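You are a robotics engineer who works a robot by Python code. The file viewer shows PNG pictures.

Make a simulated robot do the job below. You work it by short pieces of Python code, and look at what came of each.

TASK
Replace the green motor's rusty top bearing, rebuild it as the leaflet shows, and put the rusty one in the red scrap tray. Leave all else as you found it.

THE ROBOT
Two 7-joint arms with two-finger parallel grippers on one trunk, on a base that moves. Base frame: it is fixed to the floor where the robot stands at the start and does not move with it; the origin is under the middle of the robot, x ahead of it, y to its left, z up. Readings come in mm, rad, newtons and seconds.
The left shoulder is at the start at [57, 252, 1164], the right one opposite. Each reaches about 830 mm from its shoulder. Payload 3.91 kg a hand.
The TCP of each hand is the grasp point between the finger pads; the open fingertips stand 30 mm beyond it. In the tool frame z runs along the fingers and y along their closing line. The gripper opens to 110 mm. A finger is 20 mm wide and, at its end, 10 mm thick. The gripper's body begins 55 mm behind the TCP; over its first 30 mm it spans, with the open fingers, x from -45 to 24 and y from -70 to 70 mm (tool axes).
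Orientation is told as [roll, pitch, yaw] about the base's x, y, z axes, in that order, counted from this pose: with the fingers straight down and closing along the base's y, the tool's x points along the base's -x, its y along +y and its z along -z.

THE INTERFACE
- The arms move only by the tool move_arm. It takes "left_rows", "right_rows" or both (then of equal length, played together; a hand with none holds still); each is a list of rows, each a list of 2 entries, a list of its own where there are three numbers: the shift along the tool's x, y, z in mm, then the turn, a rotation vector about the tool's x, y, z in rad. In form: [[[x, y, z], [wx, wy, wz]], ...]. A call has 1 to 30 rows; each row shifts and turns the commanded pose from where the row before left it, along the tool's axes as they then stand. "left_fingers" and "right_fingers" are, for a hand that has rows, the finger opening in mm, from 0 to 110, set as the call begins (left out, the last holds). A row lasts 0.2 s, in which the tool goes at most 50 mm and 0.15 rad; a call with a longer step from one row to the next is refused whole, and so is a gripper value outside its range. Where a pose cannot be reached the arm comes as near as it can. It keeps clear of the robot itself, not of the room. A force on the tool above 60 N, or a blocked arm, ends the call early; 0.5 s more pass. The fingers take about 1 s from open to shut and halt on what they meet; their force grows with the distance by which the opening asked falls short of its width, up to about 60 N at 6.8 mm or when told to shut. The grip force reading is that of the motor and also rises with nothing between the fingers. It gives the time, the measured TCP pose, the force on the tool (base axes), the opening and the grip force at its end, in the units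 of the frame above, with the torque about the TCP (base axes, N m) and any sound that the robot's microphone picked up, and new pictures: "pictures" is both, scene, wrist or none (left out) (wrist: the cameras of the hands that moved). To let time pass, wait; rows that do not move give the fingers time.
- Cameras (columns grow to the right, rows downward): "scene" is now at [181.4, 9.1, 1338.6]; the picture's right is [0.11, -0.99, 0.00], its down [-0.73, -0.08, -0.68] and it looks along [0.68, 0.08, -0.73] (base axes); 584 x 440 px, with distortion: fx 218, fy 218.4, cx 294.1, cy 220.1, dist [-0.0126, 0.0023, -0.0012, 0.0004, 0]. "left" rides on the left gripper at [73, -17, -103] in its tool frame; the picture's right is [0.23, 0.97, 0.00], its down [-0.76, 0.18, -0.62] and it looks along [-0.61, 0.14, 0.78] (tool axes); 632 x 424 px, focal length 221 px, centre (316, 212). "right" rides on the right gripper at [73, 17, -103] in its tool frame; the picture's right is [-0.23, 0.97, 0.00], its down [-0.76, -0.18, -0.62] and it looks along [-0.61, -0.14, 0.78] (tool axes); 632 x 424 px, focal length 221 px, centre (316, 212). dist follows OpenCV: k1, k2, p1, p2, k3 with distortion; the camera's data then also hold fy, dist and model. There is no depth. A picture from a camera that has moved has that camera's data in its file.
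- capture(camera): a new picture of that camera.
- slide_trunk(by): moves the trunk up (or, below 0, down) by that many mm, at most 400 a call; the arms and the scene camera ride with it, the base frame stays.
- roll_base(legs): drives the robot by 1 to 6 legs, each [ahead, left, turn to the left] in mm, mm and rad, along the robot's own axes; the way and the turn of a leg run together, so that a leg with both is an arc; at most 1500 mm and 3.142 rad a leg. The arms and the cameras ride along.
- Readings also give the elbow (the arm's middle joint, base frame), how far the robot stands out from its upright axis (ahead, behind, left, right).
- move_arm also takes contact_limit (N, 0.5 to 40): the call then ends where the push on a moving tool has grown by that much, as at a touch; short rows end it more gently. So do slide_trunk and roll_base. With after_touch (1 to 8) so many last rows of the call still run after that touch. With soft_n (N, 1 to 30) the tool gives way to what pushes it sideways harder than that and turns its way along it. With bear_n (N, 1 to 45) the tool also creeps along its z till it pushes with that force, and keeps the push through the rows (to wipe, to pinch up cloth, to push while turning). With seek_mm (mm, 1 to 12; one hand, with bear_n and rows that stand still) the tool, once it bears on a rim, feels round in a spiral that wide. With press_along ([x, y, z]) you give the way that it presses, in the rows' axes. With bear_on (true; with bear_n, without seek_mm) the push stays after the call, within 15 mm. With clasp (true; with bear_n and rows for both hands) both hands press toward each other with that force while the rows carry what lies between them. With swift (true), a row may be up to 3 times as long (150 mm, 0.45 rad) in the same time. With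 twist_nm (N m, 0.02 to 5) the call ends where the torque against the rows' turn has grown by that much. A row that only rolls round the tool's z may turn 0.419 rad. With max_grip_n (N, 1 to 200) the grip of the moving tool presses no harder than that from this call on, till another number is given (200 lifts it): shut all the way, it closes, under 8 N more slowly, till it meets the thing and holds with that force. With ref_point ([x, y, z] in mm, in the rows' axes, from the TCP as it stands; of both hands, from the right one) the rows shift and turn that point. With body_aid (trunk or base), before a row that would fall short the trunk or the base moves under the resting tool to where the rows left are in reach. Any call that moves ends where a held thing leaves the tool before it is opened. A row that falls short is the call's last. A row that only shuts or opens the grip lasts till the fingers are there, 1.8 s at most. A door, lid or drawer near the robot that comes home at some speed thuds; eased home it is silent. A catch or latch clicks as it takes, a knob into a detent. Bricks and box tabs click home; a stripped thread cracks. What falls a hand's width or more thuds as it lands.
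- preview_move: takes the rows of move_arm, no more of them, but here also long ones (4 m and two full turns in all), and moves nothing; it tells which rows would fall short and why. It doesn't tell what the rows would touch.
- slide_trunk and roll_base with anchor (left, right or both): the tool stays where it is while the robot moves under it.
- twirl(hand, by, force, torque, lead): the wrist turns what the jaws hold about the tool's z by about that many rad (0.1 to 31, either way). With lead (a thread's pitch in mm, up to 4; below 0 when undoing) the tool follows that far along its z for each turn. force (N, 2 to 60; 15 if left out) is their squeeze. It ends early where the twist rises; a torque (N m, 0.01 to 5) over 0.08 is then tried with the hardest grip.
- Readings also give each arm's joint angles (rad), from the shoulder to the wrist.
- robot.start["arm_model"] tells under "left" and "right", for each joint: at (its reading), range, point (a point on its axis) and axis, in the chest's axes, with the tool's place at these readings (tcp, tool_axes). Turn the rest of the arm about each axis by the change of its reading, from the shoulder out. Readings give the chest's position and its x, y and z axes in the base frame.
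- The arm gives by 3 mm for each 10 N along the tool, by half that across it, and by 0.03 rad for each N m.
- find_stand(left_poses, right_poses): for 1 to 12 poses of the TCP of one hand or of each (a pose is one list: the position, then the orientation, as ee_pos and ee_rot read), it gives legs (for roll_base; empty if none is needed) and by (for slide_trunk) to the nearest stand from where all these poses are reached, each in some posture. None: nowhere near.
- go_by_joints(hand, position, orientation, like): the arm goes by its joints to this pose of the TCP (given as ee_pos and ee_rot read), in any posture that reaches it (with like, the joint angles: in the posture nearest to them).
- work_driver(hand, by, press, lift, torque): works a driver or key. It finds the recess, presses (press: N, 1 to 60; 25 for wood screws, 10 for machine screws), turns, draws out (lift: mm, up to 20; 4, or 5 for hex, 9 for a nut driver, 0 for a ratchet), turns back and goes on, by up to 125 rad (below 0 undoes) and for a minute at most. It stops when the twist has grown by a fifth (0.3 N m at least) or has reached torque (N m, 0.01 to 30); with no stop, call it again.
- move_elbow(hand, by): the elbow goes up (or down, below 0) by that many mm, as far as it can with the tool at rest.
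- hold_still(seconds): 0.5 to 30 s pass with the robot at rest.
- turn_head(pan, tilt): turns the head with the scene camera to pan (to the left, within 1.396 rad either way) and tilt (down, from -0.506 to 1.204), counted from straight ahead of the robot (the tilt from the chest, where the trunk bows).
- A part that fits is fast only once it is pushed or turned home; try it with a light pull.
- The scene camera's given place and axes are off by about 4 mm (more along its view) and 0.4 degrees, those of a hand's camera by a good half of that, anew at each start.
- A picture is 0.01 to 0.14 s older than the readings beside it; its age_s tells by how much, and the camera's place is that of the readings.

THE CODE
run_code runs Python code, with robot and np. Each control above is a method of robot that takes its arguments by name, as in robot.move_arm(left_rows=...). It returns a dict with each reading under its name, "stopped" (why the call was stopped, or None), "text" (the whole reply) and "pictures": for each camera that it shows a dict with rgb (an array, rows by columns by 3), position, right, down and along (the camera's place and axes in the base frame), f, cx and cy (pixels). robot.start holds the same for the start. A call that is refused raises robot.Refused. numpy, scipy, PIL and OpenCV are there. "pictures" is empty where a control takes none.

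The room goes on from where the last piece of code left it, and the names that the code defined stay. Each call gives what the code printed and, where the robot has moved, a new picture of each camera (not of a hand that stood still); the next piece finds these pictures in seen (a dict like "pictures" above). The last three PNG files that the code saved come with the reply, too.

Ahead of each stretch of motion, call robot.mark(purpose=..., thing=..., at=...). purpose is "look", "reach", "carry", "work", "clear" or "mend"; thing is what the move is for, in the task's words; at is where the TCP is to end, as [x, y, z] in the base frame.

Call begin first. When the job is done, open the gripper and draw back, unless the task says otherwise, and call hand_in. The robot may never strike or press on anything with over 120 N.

Request:
begin()

```text
The code runs in /workdir/runs/start0.
time_s: 0.0
left_ee_pos: [381.9, 202.2, 1173.9]
left_ee_rot: [-0.001, 0.002, 0.0]
left_ft_force: [0.0, -0.8, 0.1]
left_moment: [0.0, -0.02, 0.01]
left_opening: 110.0
left_grasp_force: 0.1
left_joint angles: [2.222, 0.792, -1.176, 2.044, 2.0, -1.974, 1.374]
left_elbow: [299.3, 472.6, 1235.2]
right_ee_pos: [405.5, -147.6, 1191.8]
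right_ee_rot: [0.002, 0.0, 0.0]
right_ft_force: [-0.6, -0.4, 0.3]
right_moment: [0.01, -0.02, -0.02]
right_opening: 109.7
right_grasp_force: 0.2
right_joint angles: [2.218, 0.588, -1.155, 1.885, -1.19, 2.011, -1.717]
right_elbow: [335.6, -415.4, 1238.7]
trunk travel left (down, up): [-425.0, 89.0]
robot x, y, heading: [-1.6, 2.2, 0.0]
stands out: [454.0, 280.0, 543.0, 487.0]
chest position: [39.5, 1.0, 1173.3]
chest axes: [[0.913, 0.0, -0.4079], [0.0, 1.0, 0.0], [0.4079, 0.0, 0.913]]
head pan, tilt: [0.113, 0.819]
at 0 s; pictures: scene, right, left
```

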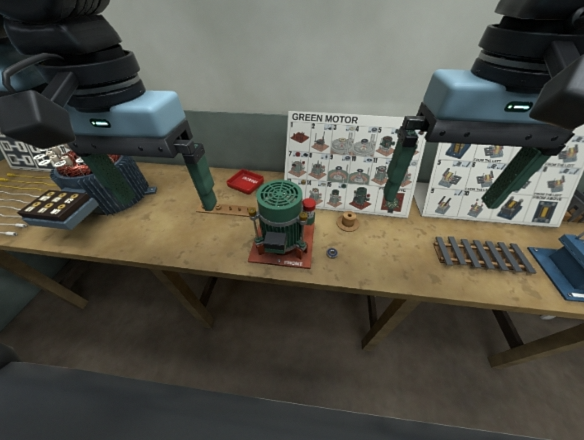

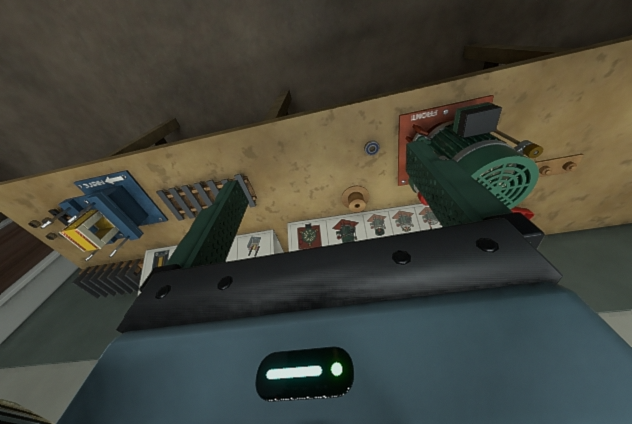

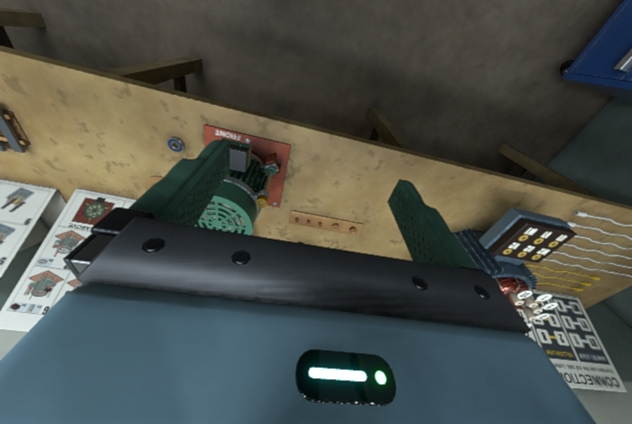

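```python
from PIL import Image
import cv2, json
print(robot.start.keys())
for k,v in robot.start['pictures'].items():
    print(k,{a:(b if a!='rgb' else b.shape) for a,b in v.items()})
print(robot.start['arm_model'])
def crop(p,box,s,name):
    im=Image.fromarray(p['rgb']).crop(box)
    im=im.resize((int(im.width*s),int(im.height*s)),Image.LANCZOS); im.save(name)
sc=robot.start['pictures']['scene']
crop(sc,(280,100,430,220),8,'a.png')
crop(sc,(185,160,375,280),6,'b.png')
print([m for m in dir(robot) if not m.startswith('_')])
```

```text
dict_keys(['stopped', 'text', 'time_s', 'left_ee_pos', 'left_ee_rot', 'left_ft_force', 'left_moment', 'left_opening', 'left_grasp_force', 'left_joint angles', 'left_elbow', 'right_ee_pos', 'right_ee_rot', 'right_ft_force', 'right_moment', 'right_opening', 'right_grasp_force', 'right_joint angles', 'right_elbow', 'trunk travel left (down, up)', 'robot x, y, heading', 'stands out', 'chest position', 'chest axes', 'head pan, tilt', 'pictures', 'arm_model'])
scene {'position': array([ 181.4,    9.1, 1338.6]), 'right': array([ 0.1135, -0.9935,  0.    ]), 'down': array([-0.7257, -0.0829, -0.683 ]), 'along': array([ 0.6786,  0.0775, -0.7304]), 'f': 218.0, 'cx': 294.1, 'cy': 220.1, 'fy': 218.4, 'dist': array([-0.0126,  0.0023, -0.0012,  0.0004,  0.    ]), 'model': 'radial', 'age_s': 0.075, 'rgb': (440, 584, 3)}
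right {'position': array([ 334.8, -132. , 1295.3]), 'right': array([2.277e-01, 9.737e-01, 7.000e-04]), 'down': array([ 0.7619, -0.1786,  0.6226]), 'along': array([ 0.6064, -0.1412, -0.7826]), 'f': 221.4, 'cx': 316.0, 'cy': 212.0, 'age_s': 0.085, 'rgb': (424, 632, 3)}
left {'position': array([ 308.6,  183.9, 1278. ]), 'right': array([-2.269e-01,  9.739e-01, -2.000e-04]), 'down': array([0.762 , 0.1777, 0.6228]), 'along': array([ 0.6066,  0.1411, -0.7824]), 'f': 221.4, 'cx': 316.0, 'cy': 212.0, 'age_s': 0.096, 'rgb': (424, 632, 3)}
{'left': {'at': [2.22146, 0.7929, -1.17705, 2.04465, 1.99962, -1.97397, 1.37375], 'range': [[-1.15192, 2.96706], [-0.40143, 2.56563], [-2.56563, 2.56563], [0.03491, 2.51327], [-2.86234, 2.86234], [-2.00713, 2.00713], [-3.00197, 3.00197]], 'point': [[20.0, 182.0, 0.0], [20.0, 252.0, 0.0], [75.8, 323.1, 42.4], [214.6, 469.6, 162.6], [233.9, 391.1, 226.1], [234.7, 202.8, 316.4], [257.1, 202.7, 266.1]], 'axis': [[0.0, -1.0, 0.0], [-0.6057, 0.0, 0.7957], [-0.5584, -0.7124, -0.4251], [0.7769, -0.2693, -0.5692], [-0.0042, 0.9017, -0.4323], [-0.8956, -0.1956, -0.3994], [-0.4074, 0.0008, 0.9132]], 'slides': [False, False, False, False, False, False, False], 'tcp': [312.1, 202.6, 142.9], 'tool_axes': [[-0.9132, 0.0002, -0.4074], [0.0005, 1.0, -0.0007], [0.4074, -0.0008, -0.9132]]}, 'right': {'at': [2.21901, 0.58887, -1.15488, 1.88583, -1.19014, 2.00992, -1.71793], 'range': [[-1.15192, 2.96706], [-0.40143, 2.56563], [-2.56563, 2.56563], [0.03491, 2.51327], [-2.86234, 2.86234], [-2.00713, 2.00713], [-3.00197, 3.00197]], 'point': [[20.0, -182.0, 0.0], [20.0, -252.0, 0.0], [86.2, -307.5, 50.1], [245.5, -414.0, 185.9], [260.7, -334.8, 249.6], [249.8, -147.8, 342.0], [272.3, -147.7, 291.8]], 'axis': [[0.0, -1.0, 0.0], [0.6037, 0.0, -0.7972], [0.6629, -0.5554, 0.502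], [-0.7311, -0.336, 0.5937], [-0.0522, 0.8953, 0.4424], [-0.9032, 0.1466, -0.4034], [0.4079, 0.0, -0.913]], 'slides': [False, False, False, False, False, False, False], 'tcp': [327.3, -147.7, 168.5], 'tool_axes': [[-0.913, 0.0001, -0.4079], [0.0001, 1.0, 0.0], [0.4079, 0.0, -0.913]]}}
['Refused', 'start']
at 0 s; pictures: a.png, b.png
```

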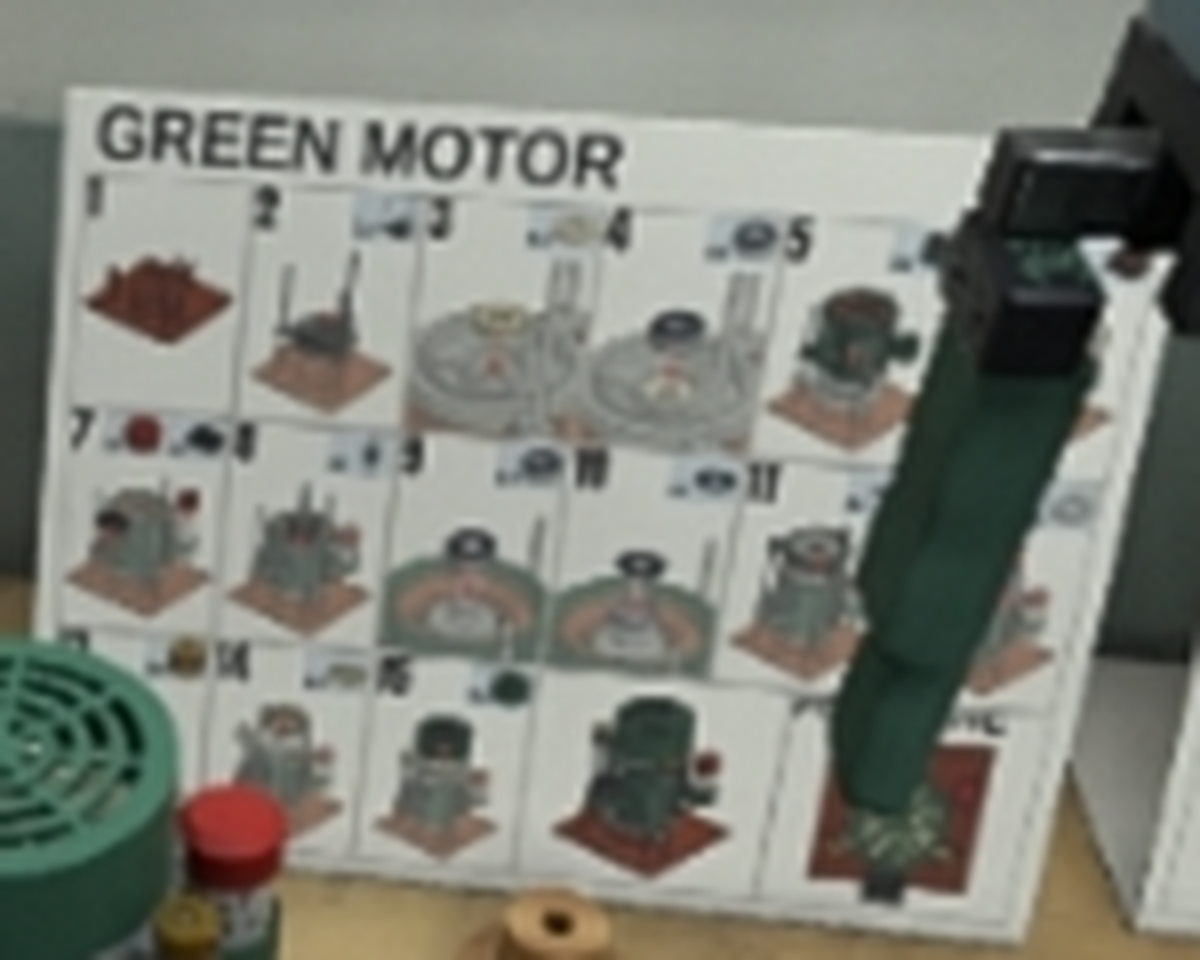

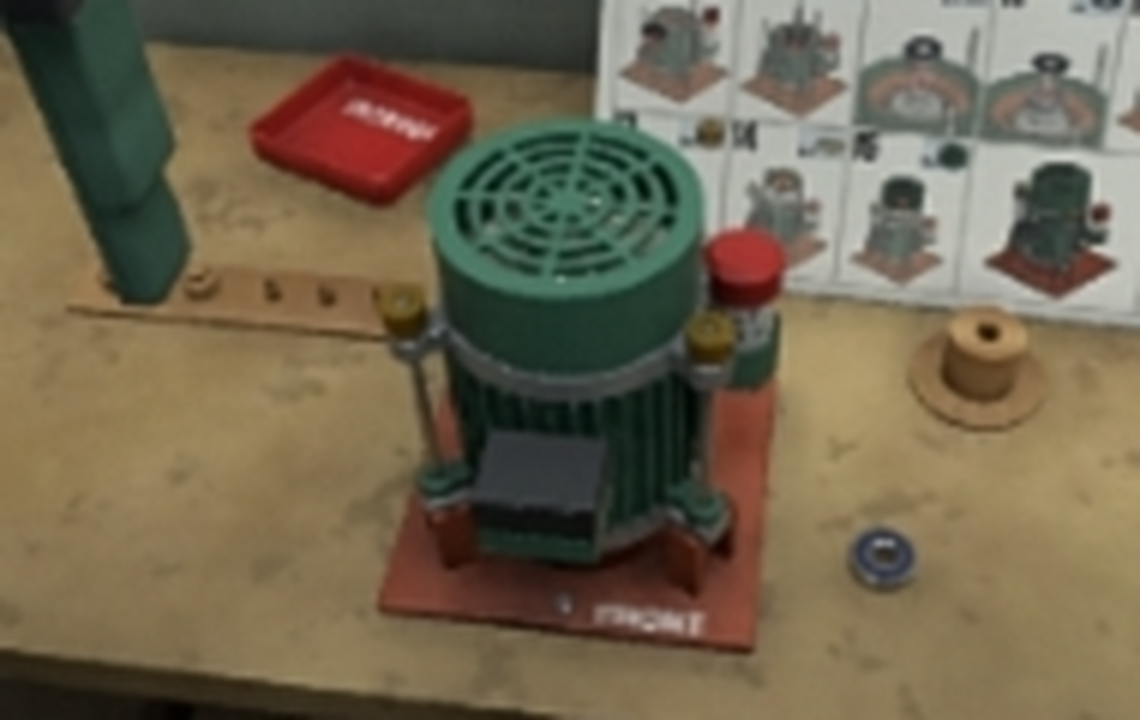

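```python
from scipy.spatial.transform import Rotation as Rot
np.set_printoptions(precision=3,suppress=True,linewidth=150)
def ray(p,u,v):
    fy=p.get('fy',p['f'])
    x=(u-p['cx'])/p['f']; y=(v-p['cy'])/fy
    if 'dist' in p and p['dist'] is not None:
        K=np.array([[p['f'],0,p['cx']],[0,fy,p['cy']],[0,0,1.]])
        x,y=cv2.undistortPoints(np.array([[[u,v]]],float),K,np.array(p['dist'],float))[0,0]
    d=np.array(p['along'])+x*np.array(p['right'])+y*np.array(p['down'])
    return np.array(p['position'],float),d/np.linalg.norm(d)
def proj(p,X):
    X=np.atleast_2d(np.array(X,float))-np.array(p['position'])
    c=np.stack([X@p['right'],X@p['down'],X@p['along']],1)
    fy=p.get('fy',p['f'])
    if 'dist' in p and p['dist'] is not None:
        K=np.array([[p['f'],0,p['cx']],[0,fy,p['cy']],[0,0,1.]])
        return cv2.projectPoints(c,np.zeros(3),np.zeros(3),K,np.array(p['dist'],float))[0][:,0]
    return np.stack([p['cx']+p['f']*c[:,0]/c[:,2],p['cy']+fy*c[:,1]/c[:,2]],1)
def tri(obs):
    A=np.zeros((3,3));b=np.zeros(3)
    for p,u,v in obs:
        o,d=ray(p,u,v);M=np.eye(3)-np.outer(d,d);A+=M;b+=M@o
    X=np.linalg.solve(A,b)
    return X,[np.round(proj(p,X)[0]-[u,v],1).tolist() for p,u,v in obs]
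def onz(p,u,v,z):
    o,d=ray(p,u,v);return o+d*(z-o[2])/d[2]
S0=robot.start['pictures']
def crop(p,box,s,name,grid=0):
    from PIL import ImageDraw
    im=Image.fromarray(p['rgb']).crop(box)
    im=im.resize((int(im.width*s),int(im.height*s)),Image.BICUBIC)
    if grid:
        d=ImageDraw.Draw(im)
        for u in range((box[0]//grid+1)*grid,box[2],grid):
            x=(u+.5-box[0])*s; d.line([(x,0),(x,8)],fill=(255,255,0)); d.text((x+2,8),str(u),fill=(255,255,0))
        for v in range((box[1]//grid+1)*grid,box[3],grid):
            y=(v+.5-box[1])*s; d.line([(0,y),(8,y)],fill=(255,255,0)); d.text((10,y-4),str(v),fill=(255,255,0))
    im.save(name)
print('bearing',tri([(S0['scene'],332,252.5),(S0['right'],372,147.5),(S0['left'],176,144)]))
print('spool',tri([(S0['scene'],349,215),(S0['right'],357,202)]))
print('cover',tri([(S0['scene'],279,193),(S0['right'],506,182),(S0['left'],222,222)]))
crop(S0['right'],(330,80,600,260),5,'a.png',20)
crop(S0['left'],(140,110,380,260),5,'b.png',20)
crop(S0['right'],(130,200,450,290),4,'c.png',20)
```

```text
bearing (array([544.53 , -57.186, 832.077]), [[0.3, -1.0], [-0.4, -1.1], [0.7, -0.1]])
spool (array([ 666.452, -106.04 ,  858.876]), [[0.2, 0.3], [0.3, 0.3]])
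cover (array([ 556.229,   91.582, 1022.074]), [[-2.4, -0.7], [-2.6, 1.1], [-1.8, -1.5]])
at 0 s; pictures: a.png, b.png, c.png
```

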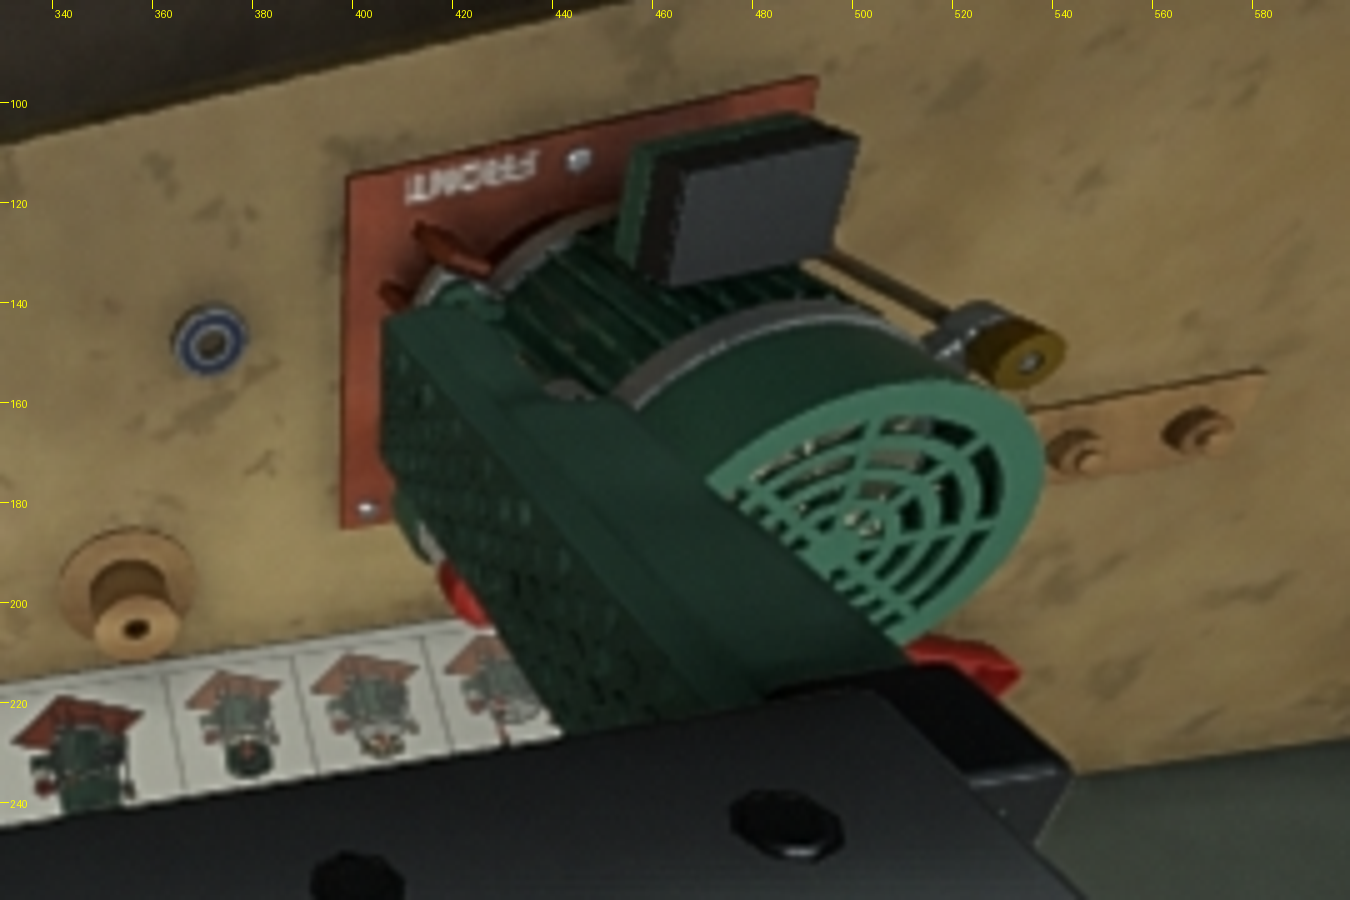

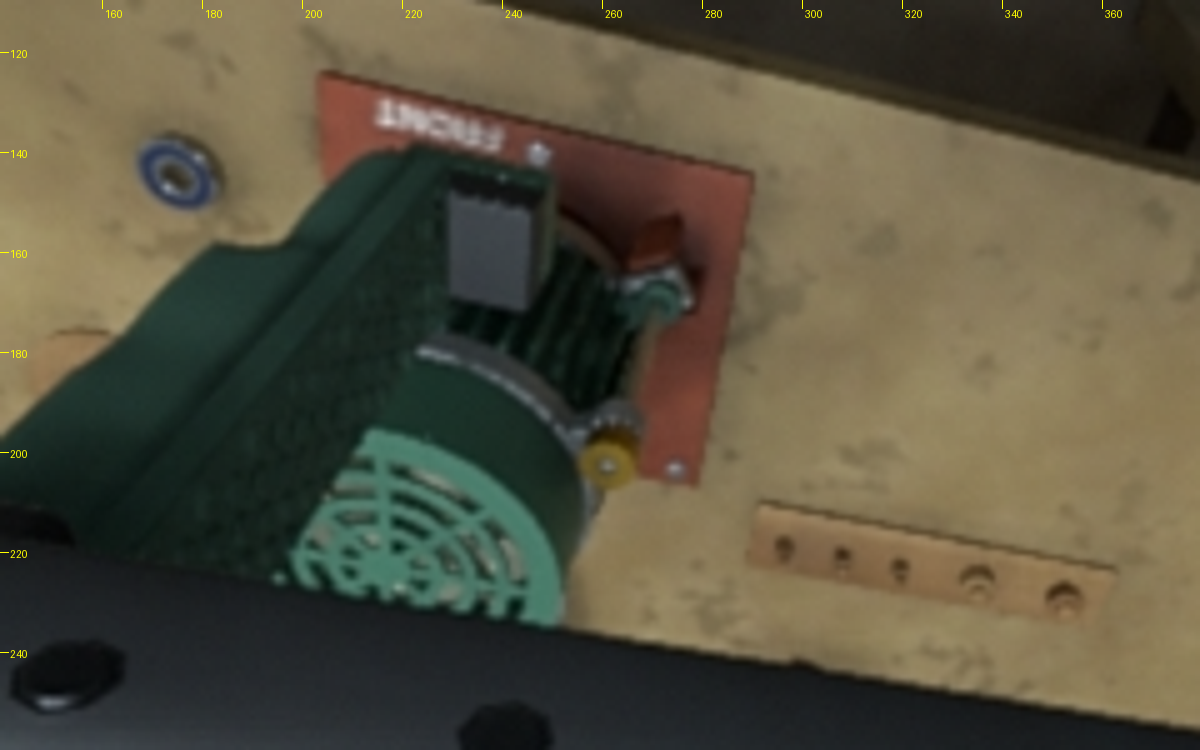

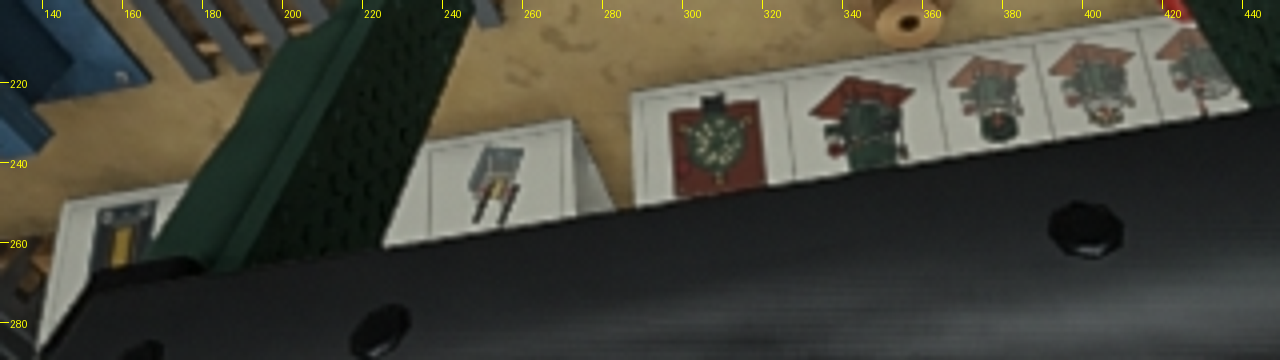

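```python
sc=S0['scene'];L=S0['left'];R=S0['right']
print('plate front right',tri([(sc,310.5,268),(R,398.8,114.8),(L,202.8,123.7)]))
print('plate front left',tri([(sc,247.8,261.3),(R,493,94.5),(L,290.2,144)]))
print('screw front',tri([(sc,278.5,260),(R,445.4,111.3),(L,247.3,140.2)]))
print('leaf BR',tri([(sc,407.7,217.6),(R,287.5,222.3)]))
print('nut L',tri([(sc,251.5,209.5),(R,535.5,151.6),(L,261,202.5)]))
for n,(u,v) in dict(bl=(284,205),tray=(245,182),stripL=(196,211),stripR=(248,216),rack=(437,238),edge1=(100,262),edge2=(500,305)).items():
    print(n,onz(sc,u,v,822))
for n,(u,v) in dict(p1=(296.5,219.5),p2=(308,221.5),p3=(319.5,224),p4=(335,226),p5=(352.5,229.5)).items():
    print(n,onz(L,u,v,828))
for x in (730,760,790,820):
    for (u,v) in [(288.5,111),(428,119)]:
        o,d=ray(sc,u,v);print(x,o+d*(x-o[0])/d[0])
```

```text
plate front right (array([489.511,  -0.318, 830.663]), [[0.3, -1.2], [-0.5, -1.1], [0.7, -0.3]])
plate front left (array([492.389, 172.305, 828.856]), [[-0.0, -1.4], [-1.1, -1.6], [0.4, -0.0]])
screw front (array([501.679,  86.979, 834.992]), [[0.5, -1.1], [-0.4, -1.4], [0.8, -0.0]])
leaf BR (array([ 719.638, -306.651,  819.24 ]), [[-0.4, -0.5], [-0.6, -0.5]])
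nut L (array([532.173, 146.712, 989.711]), [[0.7, -1.4], [-0.4, -1.7], [1.0, -0.3]])
bl [728.49  106.842 822.   ]
tray [840.341 276.125 822.   ]
stripL [665.243 398.618 822.   ]
stripR [662.414 217.372 822.   ]
rack [ 636.414 -373.956  822.   ]
edge1 [441.68  580.686 822.   ]
edge2 [ 440.158 -457.799  822.   ]
p1 [694.236 220.16  828.   ]
p2 [694.183 251.51  828.   ]
p3 [695.887 283.757 828.   ]
p4 [693.36  326.775 828.   ]
p5 [694.905 377.661 828.   ]
730 [ 730.      85.493 1133.243]
730 [ 730.    -242.065 1129.874]
760 [ 760.      89.671 1122.013]
760 [ 760.   -255.8  1118.46]
790 [ 790.      93.848 1110.783]
790 [ 790.    -269.535 1107.046]
820 [ 820.      98.026 1099.553]
820 [ 820.    -283.27  1095.632]
at 0 s; pictures: none, as the robot has not moved
```

```python
from scipy.spatial.transform import Slerp
R0=np.diag([-1.,1,-1])
def RM(rpy): return Rot.from_euler('xyz',rpy).as_matrix()@R0
def RPY(M): return Rot.from_matrix(M@R0).as_euler('xyz')
ST=dict(robot.start)
def upd(r):
    for k,v in r.items():
        if k not in('pictures',): ST[k]=v
    return r
def pose(h): return np.array(ST[h+'_ee_pos'],float),RM(ST[h+'_ee_rot'])
def path(h,wps,v=40.,w=0.13,start=None,rnd=25.,ease=True,n=None):
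    """wps: list of (pos,R or None). returns absolute poses, one per row"""
    p0,M0=start if start is not None else pose(h)
    P=[p0];M=[M0]
    for p,m in wps:
        P.append(np.array(p,float) if p is not None else P[-1]);M.append(m if m is not None else M[-1])
    T=[0]
    for i in range(1,len(P)):
        T.append(T[-1]+max(np.linalg.norm(P[i]-P[i-1])/v,Rot.from_matrix(M[i-1].T@M[i]).magnitude()/w,1e-3))
    T=np.array(T);P=np.array(P);sl=Slerp(T,Rot.from_matrix(M))
    def pos(t):
        x=np.array([np.interp(t,T,P[:,k]) for k in range(3)])
        for i in range(1,len(P)-1):
            va=(P[i]-P[i-1])/(T[i]-T[i-1]);vb=(P[i+1]-P[i])/(T[i+1]-T[i])
            hh=min(rnd/v,(T[i]-T[i-1])/2,(T[i+1]-T[i])/2)
            if hh>0 and abs(t-T[i])<hh: x=x+(vb-va)*(hh-abs(t-T[i]))**2/(4*hh)
        return x
    N=n or max(1,int(np.ceil(T[-1]+(1.5 if ease and T[-1]>1 else 0))))
    wt=np.ones(N)
    if ease and N>=3: wt[0]=.5;wt[-1]=.35
    if ease and N>=5: wt[-2]=.75
    ts=np.clip(np.cumsum(wt)/wt.sum()*T[-1],0,T[-1])
    return [(pos(t),sl([t]).as_matrix()[0]) for t in ts]
def torows(h,ps,start=None):
    p,M=start if start is not None else pose(h);rows=[]
    for q,N in ps:
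        rows.append([(M.T@(q-p)).round(3).tolist(),Rot.from_matrix(M.T@N).as_rotvec().round(5).tolist()]);p,M=q,N
    return rows
Z=[[0,0,0],[0,0,0]]
def show(r,hs=('left','right')):
    for h in hs:
        print(h,'pos',np.array(r[h+'_ee_pos']),'rot',np.array(r[h+'_ee_rot']),'F',r[h+'_ft_force'],'M',r[h+'_moment'],'open',r[h+'_opening'],'grip',r[h+'_grasp_force'],'q',np.round(r[h+'_joint angles'],2))
    ex={k:v for k,v in r.items() if k not in robot.start and k!='pictures'}
    print('t',r['time_s'],'stopped',r['stopped'],ex)
def go(h,wps,fingers=None,v=40.,w=0.13,rnd=25.,ease=True,pad=0,n=None,quiet=False,**kw):
    rows=torows(h,path(h,wps,v,w,rnd=rnd,ease=ease,n=n))+[Z]*pad
    r=None
    while rows:
        a={h+'_rows':rows[:30]};rows=rows[30:]
        if fingers is not None:a[h+'_fingers']=fingers
        r=upd(robot.move_arm(**a,**kw))
        if r['stopped']:break
    if not quiet: show(r,(h,))
    return r
def prev(h,wps,start=None):
    p0=pose(h);ps=[];m=p0[1]
    for p,mm in wps:
        m=mm if mm is not None else m;ps.append((np.array(p,float),m))
    r=robot.preview_move(**{h+'_rows':torows(h,ps)});print(r['text']);return r
def cap(c):
    r=robot.capture(camera=c);return r['pictures'][c]
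r=prev('right',[((670,-110,1040),RM([0,-1.05,0.1]))])
print(r.keys())
```

```text
every row is in reach
dict_keys(['stopped', 'text', 'every row is in reach', 'pictures'])
at 0 s; pictures: scene
```

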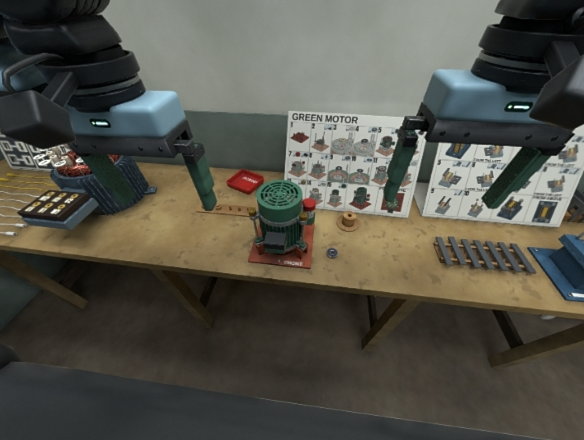

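```python
CAMT={}
for h in('left','right'):
    p=S0[h];t=np.array(robot.start[h+'_ee_pos']);M=RM(robot.start[h+'_ee_rot'])
    CAMT[h]=dict(position=M.T@(p['position']-t),right=M.T@p['right'],down=M.T@p['down'],along=M.T@p['along'])
    print(CAMT[h])
def vcam(h,t,M):
    c=CAMT[h];return dict(position=np.array(t)+M@c['position'],right=M@c['right'],down=M@c['down'],along=M@c['along'],f=221.4,cx=316,cy=212)
def leafpt(u,v):
    o,d=ray(sc,u,v);n=np.array([-0.946,0,0.323]);return o+d*((np.array([725,0,822])-o)@n)/(d@n)
cells=[(300,135),(321,137),(342,138),(363,140),(386,141),(408,143),(298,165),(318,167),(339,168),(360,170),(381,171),(402,173),(296,193),(316,195),(336,196),(362,198),(392,201)]
C=np.array([leafpt(*c) for c in cells]);print(C[[0,5,8,12,16]])
from PIL import ImageDraw
ims=[]
for t,rp in [((680,-90,1040),[0,-1.15,0.0]),((690,-90,1060),[0,-1.25,0.0]),((690,-90,1070),[0,-1.15,0.0]),((690,-100,1040),[0,-1.35,0.1])]:
    cam=vcam('right',t,RM(rp));print(cam['position'])
    im=Image.fromarray(R['rgb']).copy();d=ImageDraw.Draw(im)
    for i,(u,v) in enumerate(proj(cam,C)): d.ellipse([u-4,v-4,u+4,v+4],fill=(255,0,0));d.text((u+5,v),str(i+1),fill=(255,255,255))
    ims.append(np.array(im))
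Image.fromarray(np.vstack([np.hstack(ims[:2]),np.hstack(ims[2:])])).save('a.png')
```

```text
{'position': array([  73.508,  -18.404, -103.935]), 'right': array([ 0.227,  0.974, -0.   ]), 'down': array([-0.761,  0.177, -0.625]), 'along': array([-0.608,  0.142,  0.781])}
{'position': array([  70.7  ,   15.807, -103.469]), 'right': array([-0.228,  0.974,  0.001]), 'down': array([-0.762, -0.177, -0.623]), 'along': array([-0.606, -0.143,  0.782])}
[[ 799.786   62.289 1041.032]
 [ 797.951 -247.405 1035.659]
 [ 770.872  -63.252  956.35 ]
 [ 741.069   66.645  869.062]
 [ 740.064 -246.059  866.121]]
[ 556.678  -74.193 1017.733]
[ 569.517  -74.193 1025.533]
[ 566.678  -74.193 1047.733]
[572.563 -95.897 993.677]
at 0 s; pictures: a.png
```

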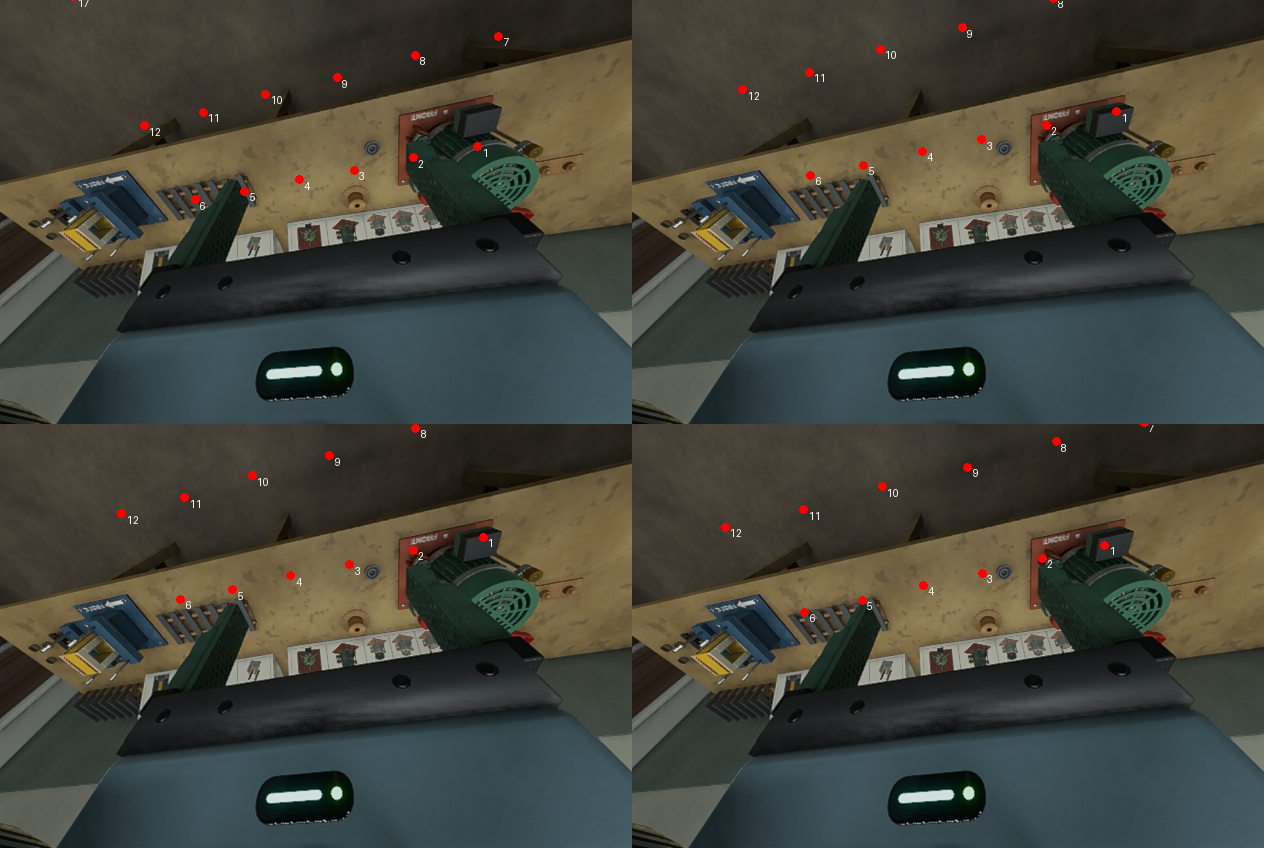

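```python
t=(665,-110,1008);M=RM([0,-1.03,0.1])
print(proj(vcam('right',t,M),C).round())
robot.mark(purpose='look',thing='leaflet',at=list(t))
r=go('right',[(t,M)])
p=cap('right');P_leaf=p
def rectify(p,name,s=3.2,y0=115,y1=-320,h=310):
    up=np.array([0.323,0,0.946]);o=np.array([725,0,822.])
    ys=np.arange(y0,y1,-1/s);hs=np.arange(h,-10,-1/s)
    Y,H=np.meshgrid(ys,hs);X=o+H[...,None]*up;X[...,1]=Y
    uv=proj(p,X.reshape(-1,3)).reshape(*Y.shape,2).astype(np.float32)
    im=cv2.remap(p['rgb'],uv[...,0],uv[...,1],cv2.INTER_CUBIC);Image.fromarray(im).save(name);return im
rectify(p,'a.png')
```

```text
[[471. 190.]
 [417. 199.]
 [366. 209.]
 [315. 217.]
 [262. 228.]
 [212. 236.]
 [483. 107.]
 [419. 118.]
 [355. 133.]
 [292. 144.]
 [232. 157.]
 [174. 168.]
 [501. -20.]
 [418.  -4.]
 [339.  17.]
 [240.  40.]
 [131.  61.]]
right pos [ 665.6 -109.2 1007.1] rot [ 0.002 -1.028  0.098] F [-0.6, 0.7, 0.5] M [-0.02, 0.0, 0.01] open 109.7 grip 0.2 q [ 1.95  0.53 -1.67  1.7  -2.65  1.09 -1.73]
t 2.5 stopped None {"right joints allow a turn about the tool's z of": [5.236, -2.094]}
at 2 s; pictures: scene, right, a.png
```

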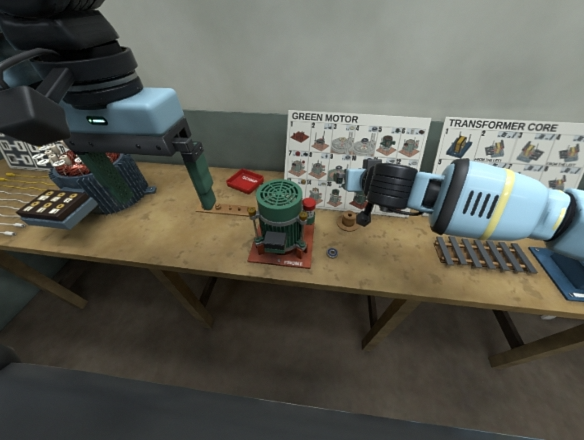

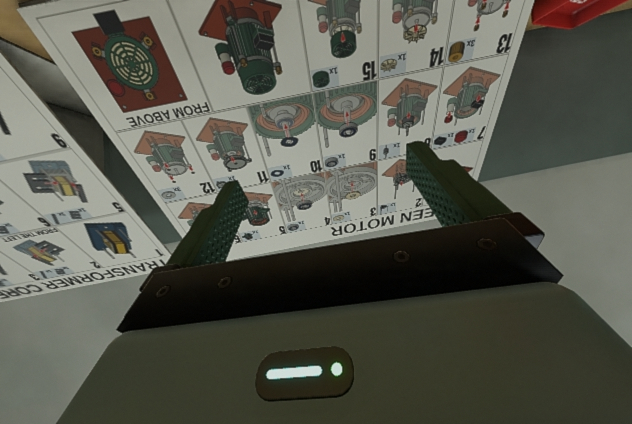

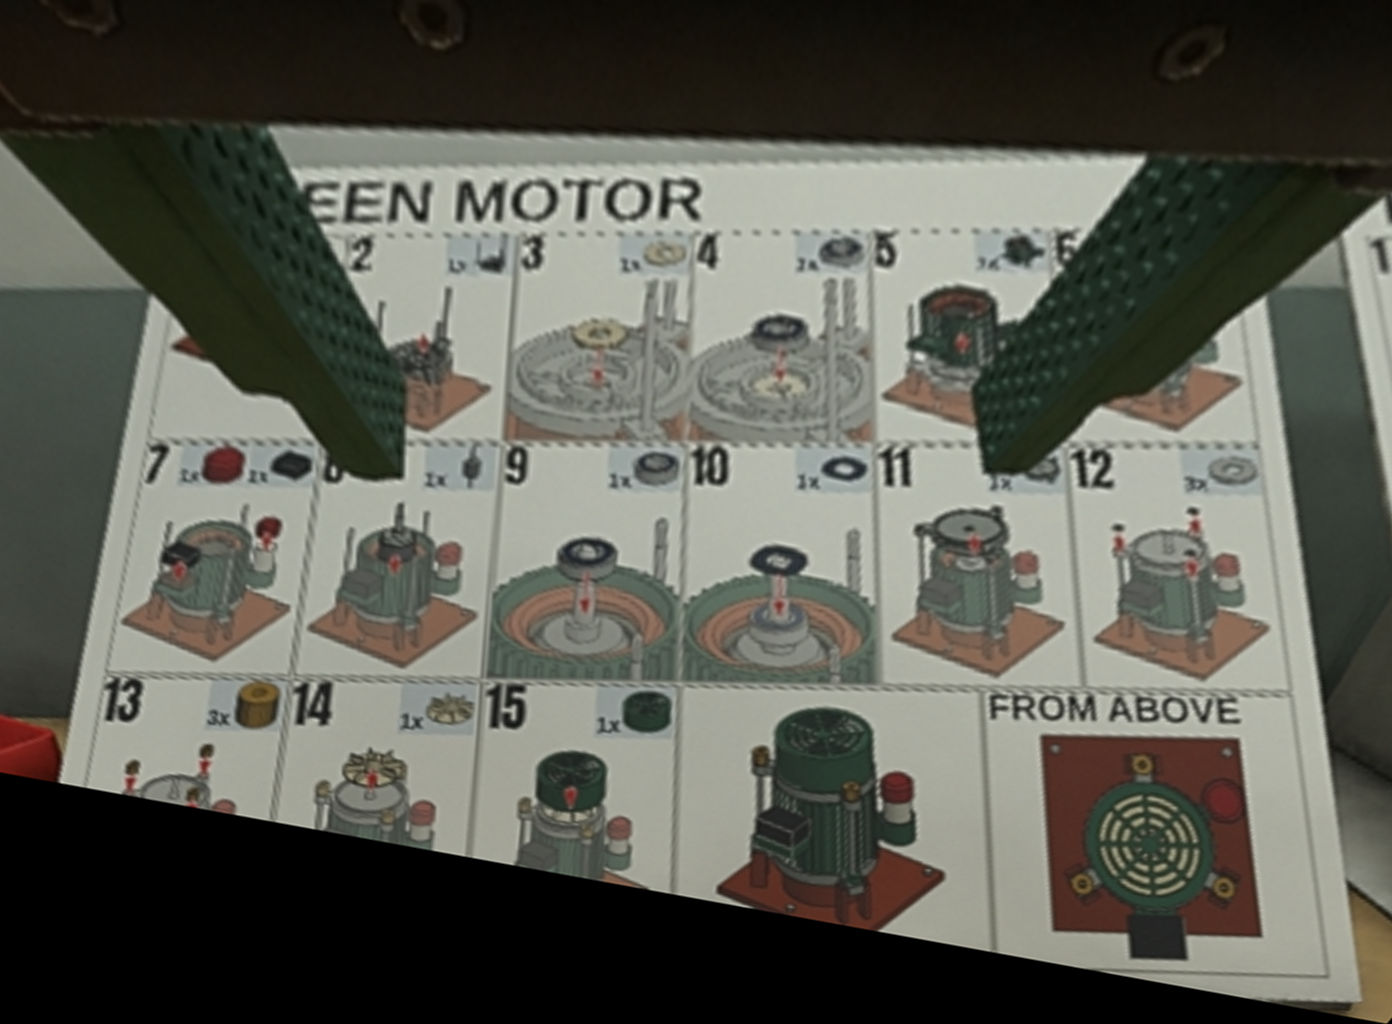

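```python
def capavg(c,n=6):
    ps=[cap(c) for i in range(n)];p=dict(ps[-1]);p['rgb']=np.mean([q['rgb'].astype(float) for q in ps],0).round().astype(np.uint8);return p
p=capavg('right');P_leaf=p
im=rectify(p,'x.png',s=8)
Image.fromarray(im[1080:1740,1200:3250]).save('a.png')
Image.fromarray(im[1680:2450,200:1750]).save('b.png')
Image.fromarray(im[1680:2450,1700:3300]).save('c.png')
```

```text
at 2 s; pictures: b.png, c.png
```

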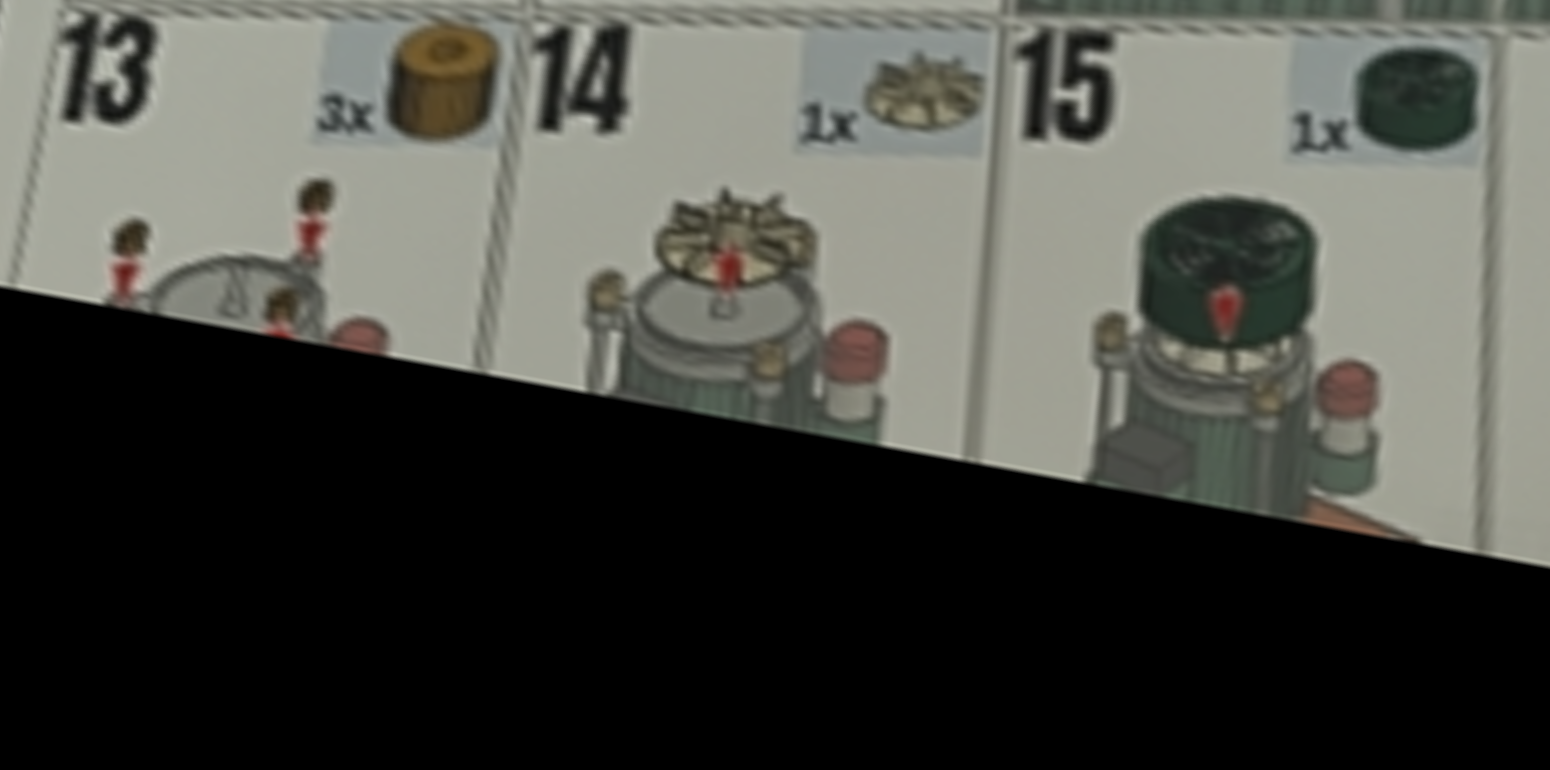

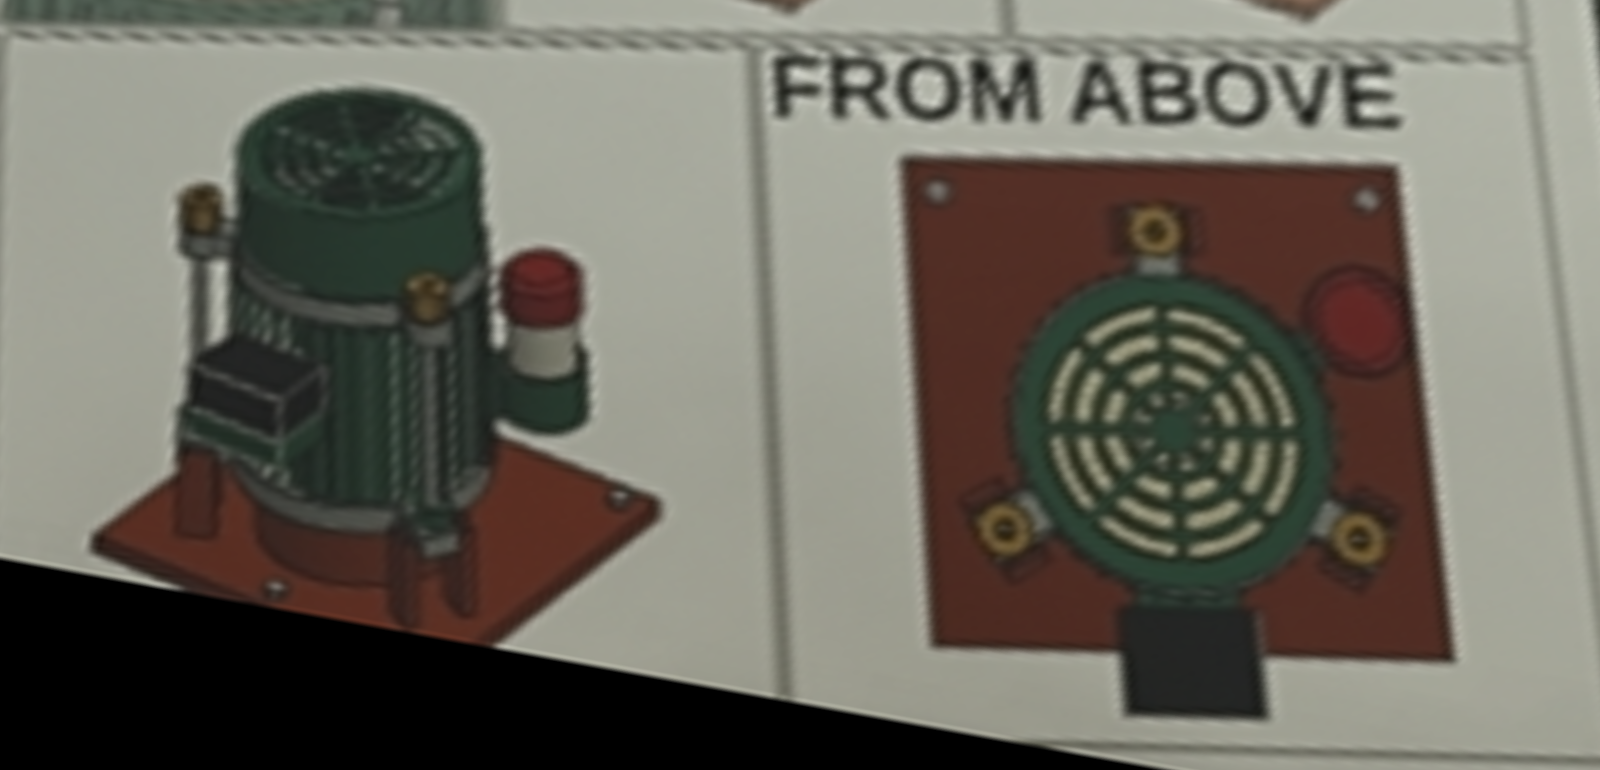

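```python
Image.fromarray(im[1080:1740,1200:2220]).resize((1428,924)).save('d.png')
Image.fromarray(im[1080:1740,2180:3250]).resize((1498,924)).save('e.png')
SC1=capavg('scene',8)
crop(SC1,(230,165,345,275),10,'f.png',10)
print(SC1['position'],SC1['along'])
```

```text
[ 182.7    9.1 1335.9] [ 0.679  0.078 -0.73 ]
at 2 s; pictures: d.png, e.png, f.png
```

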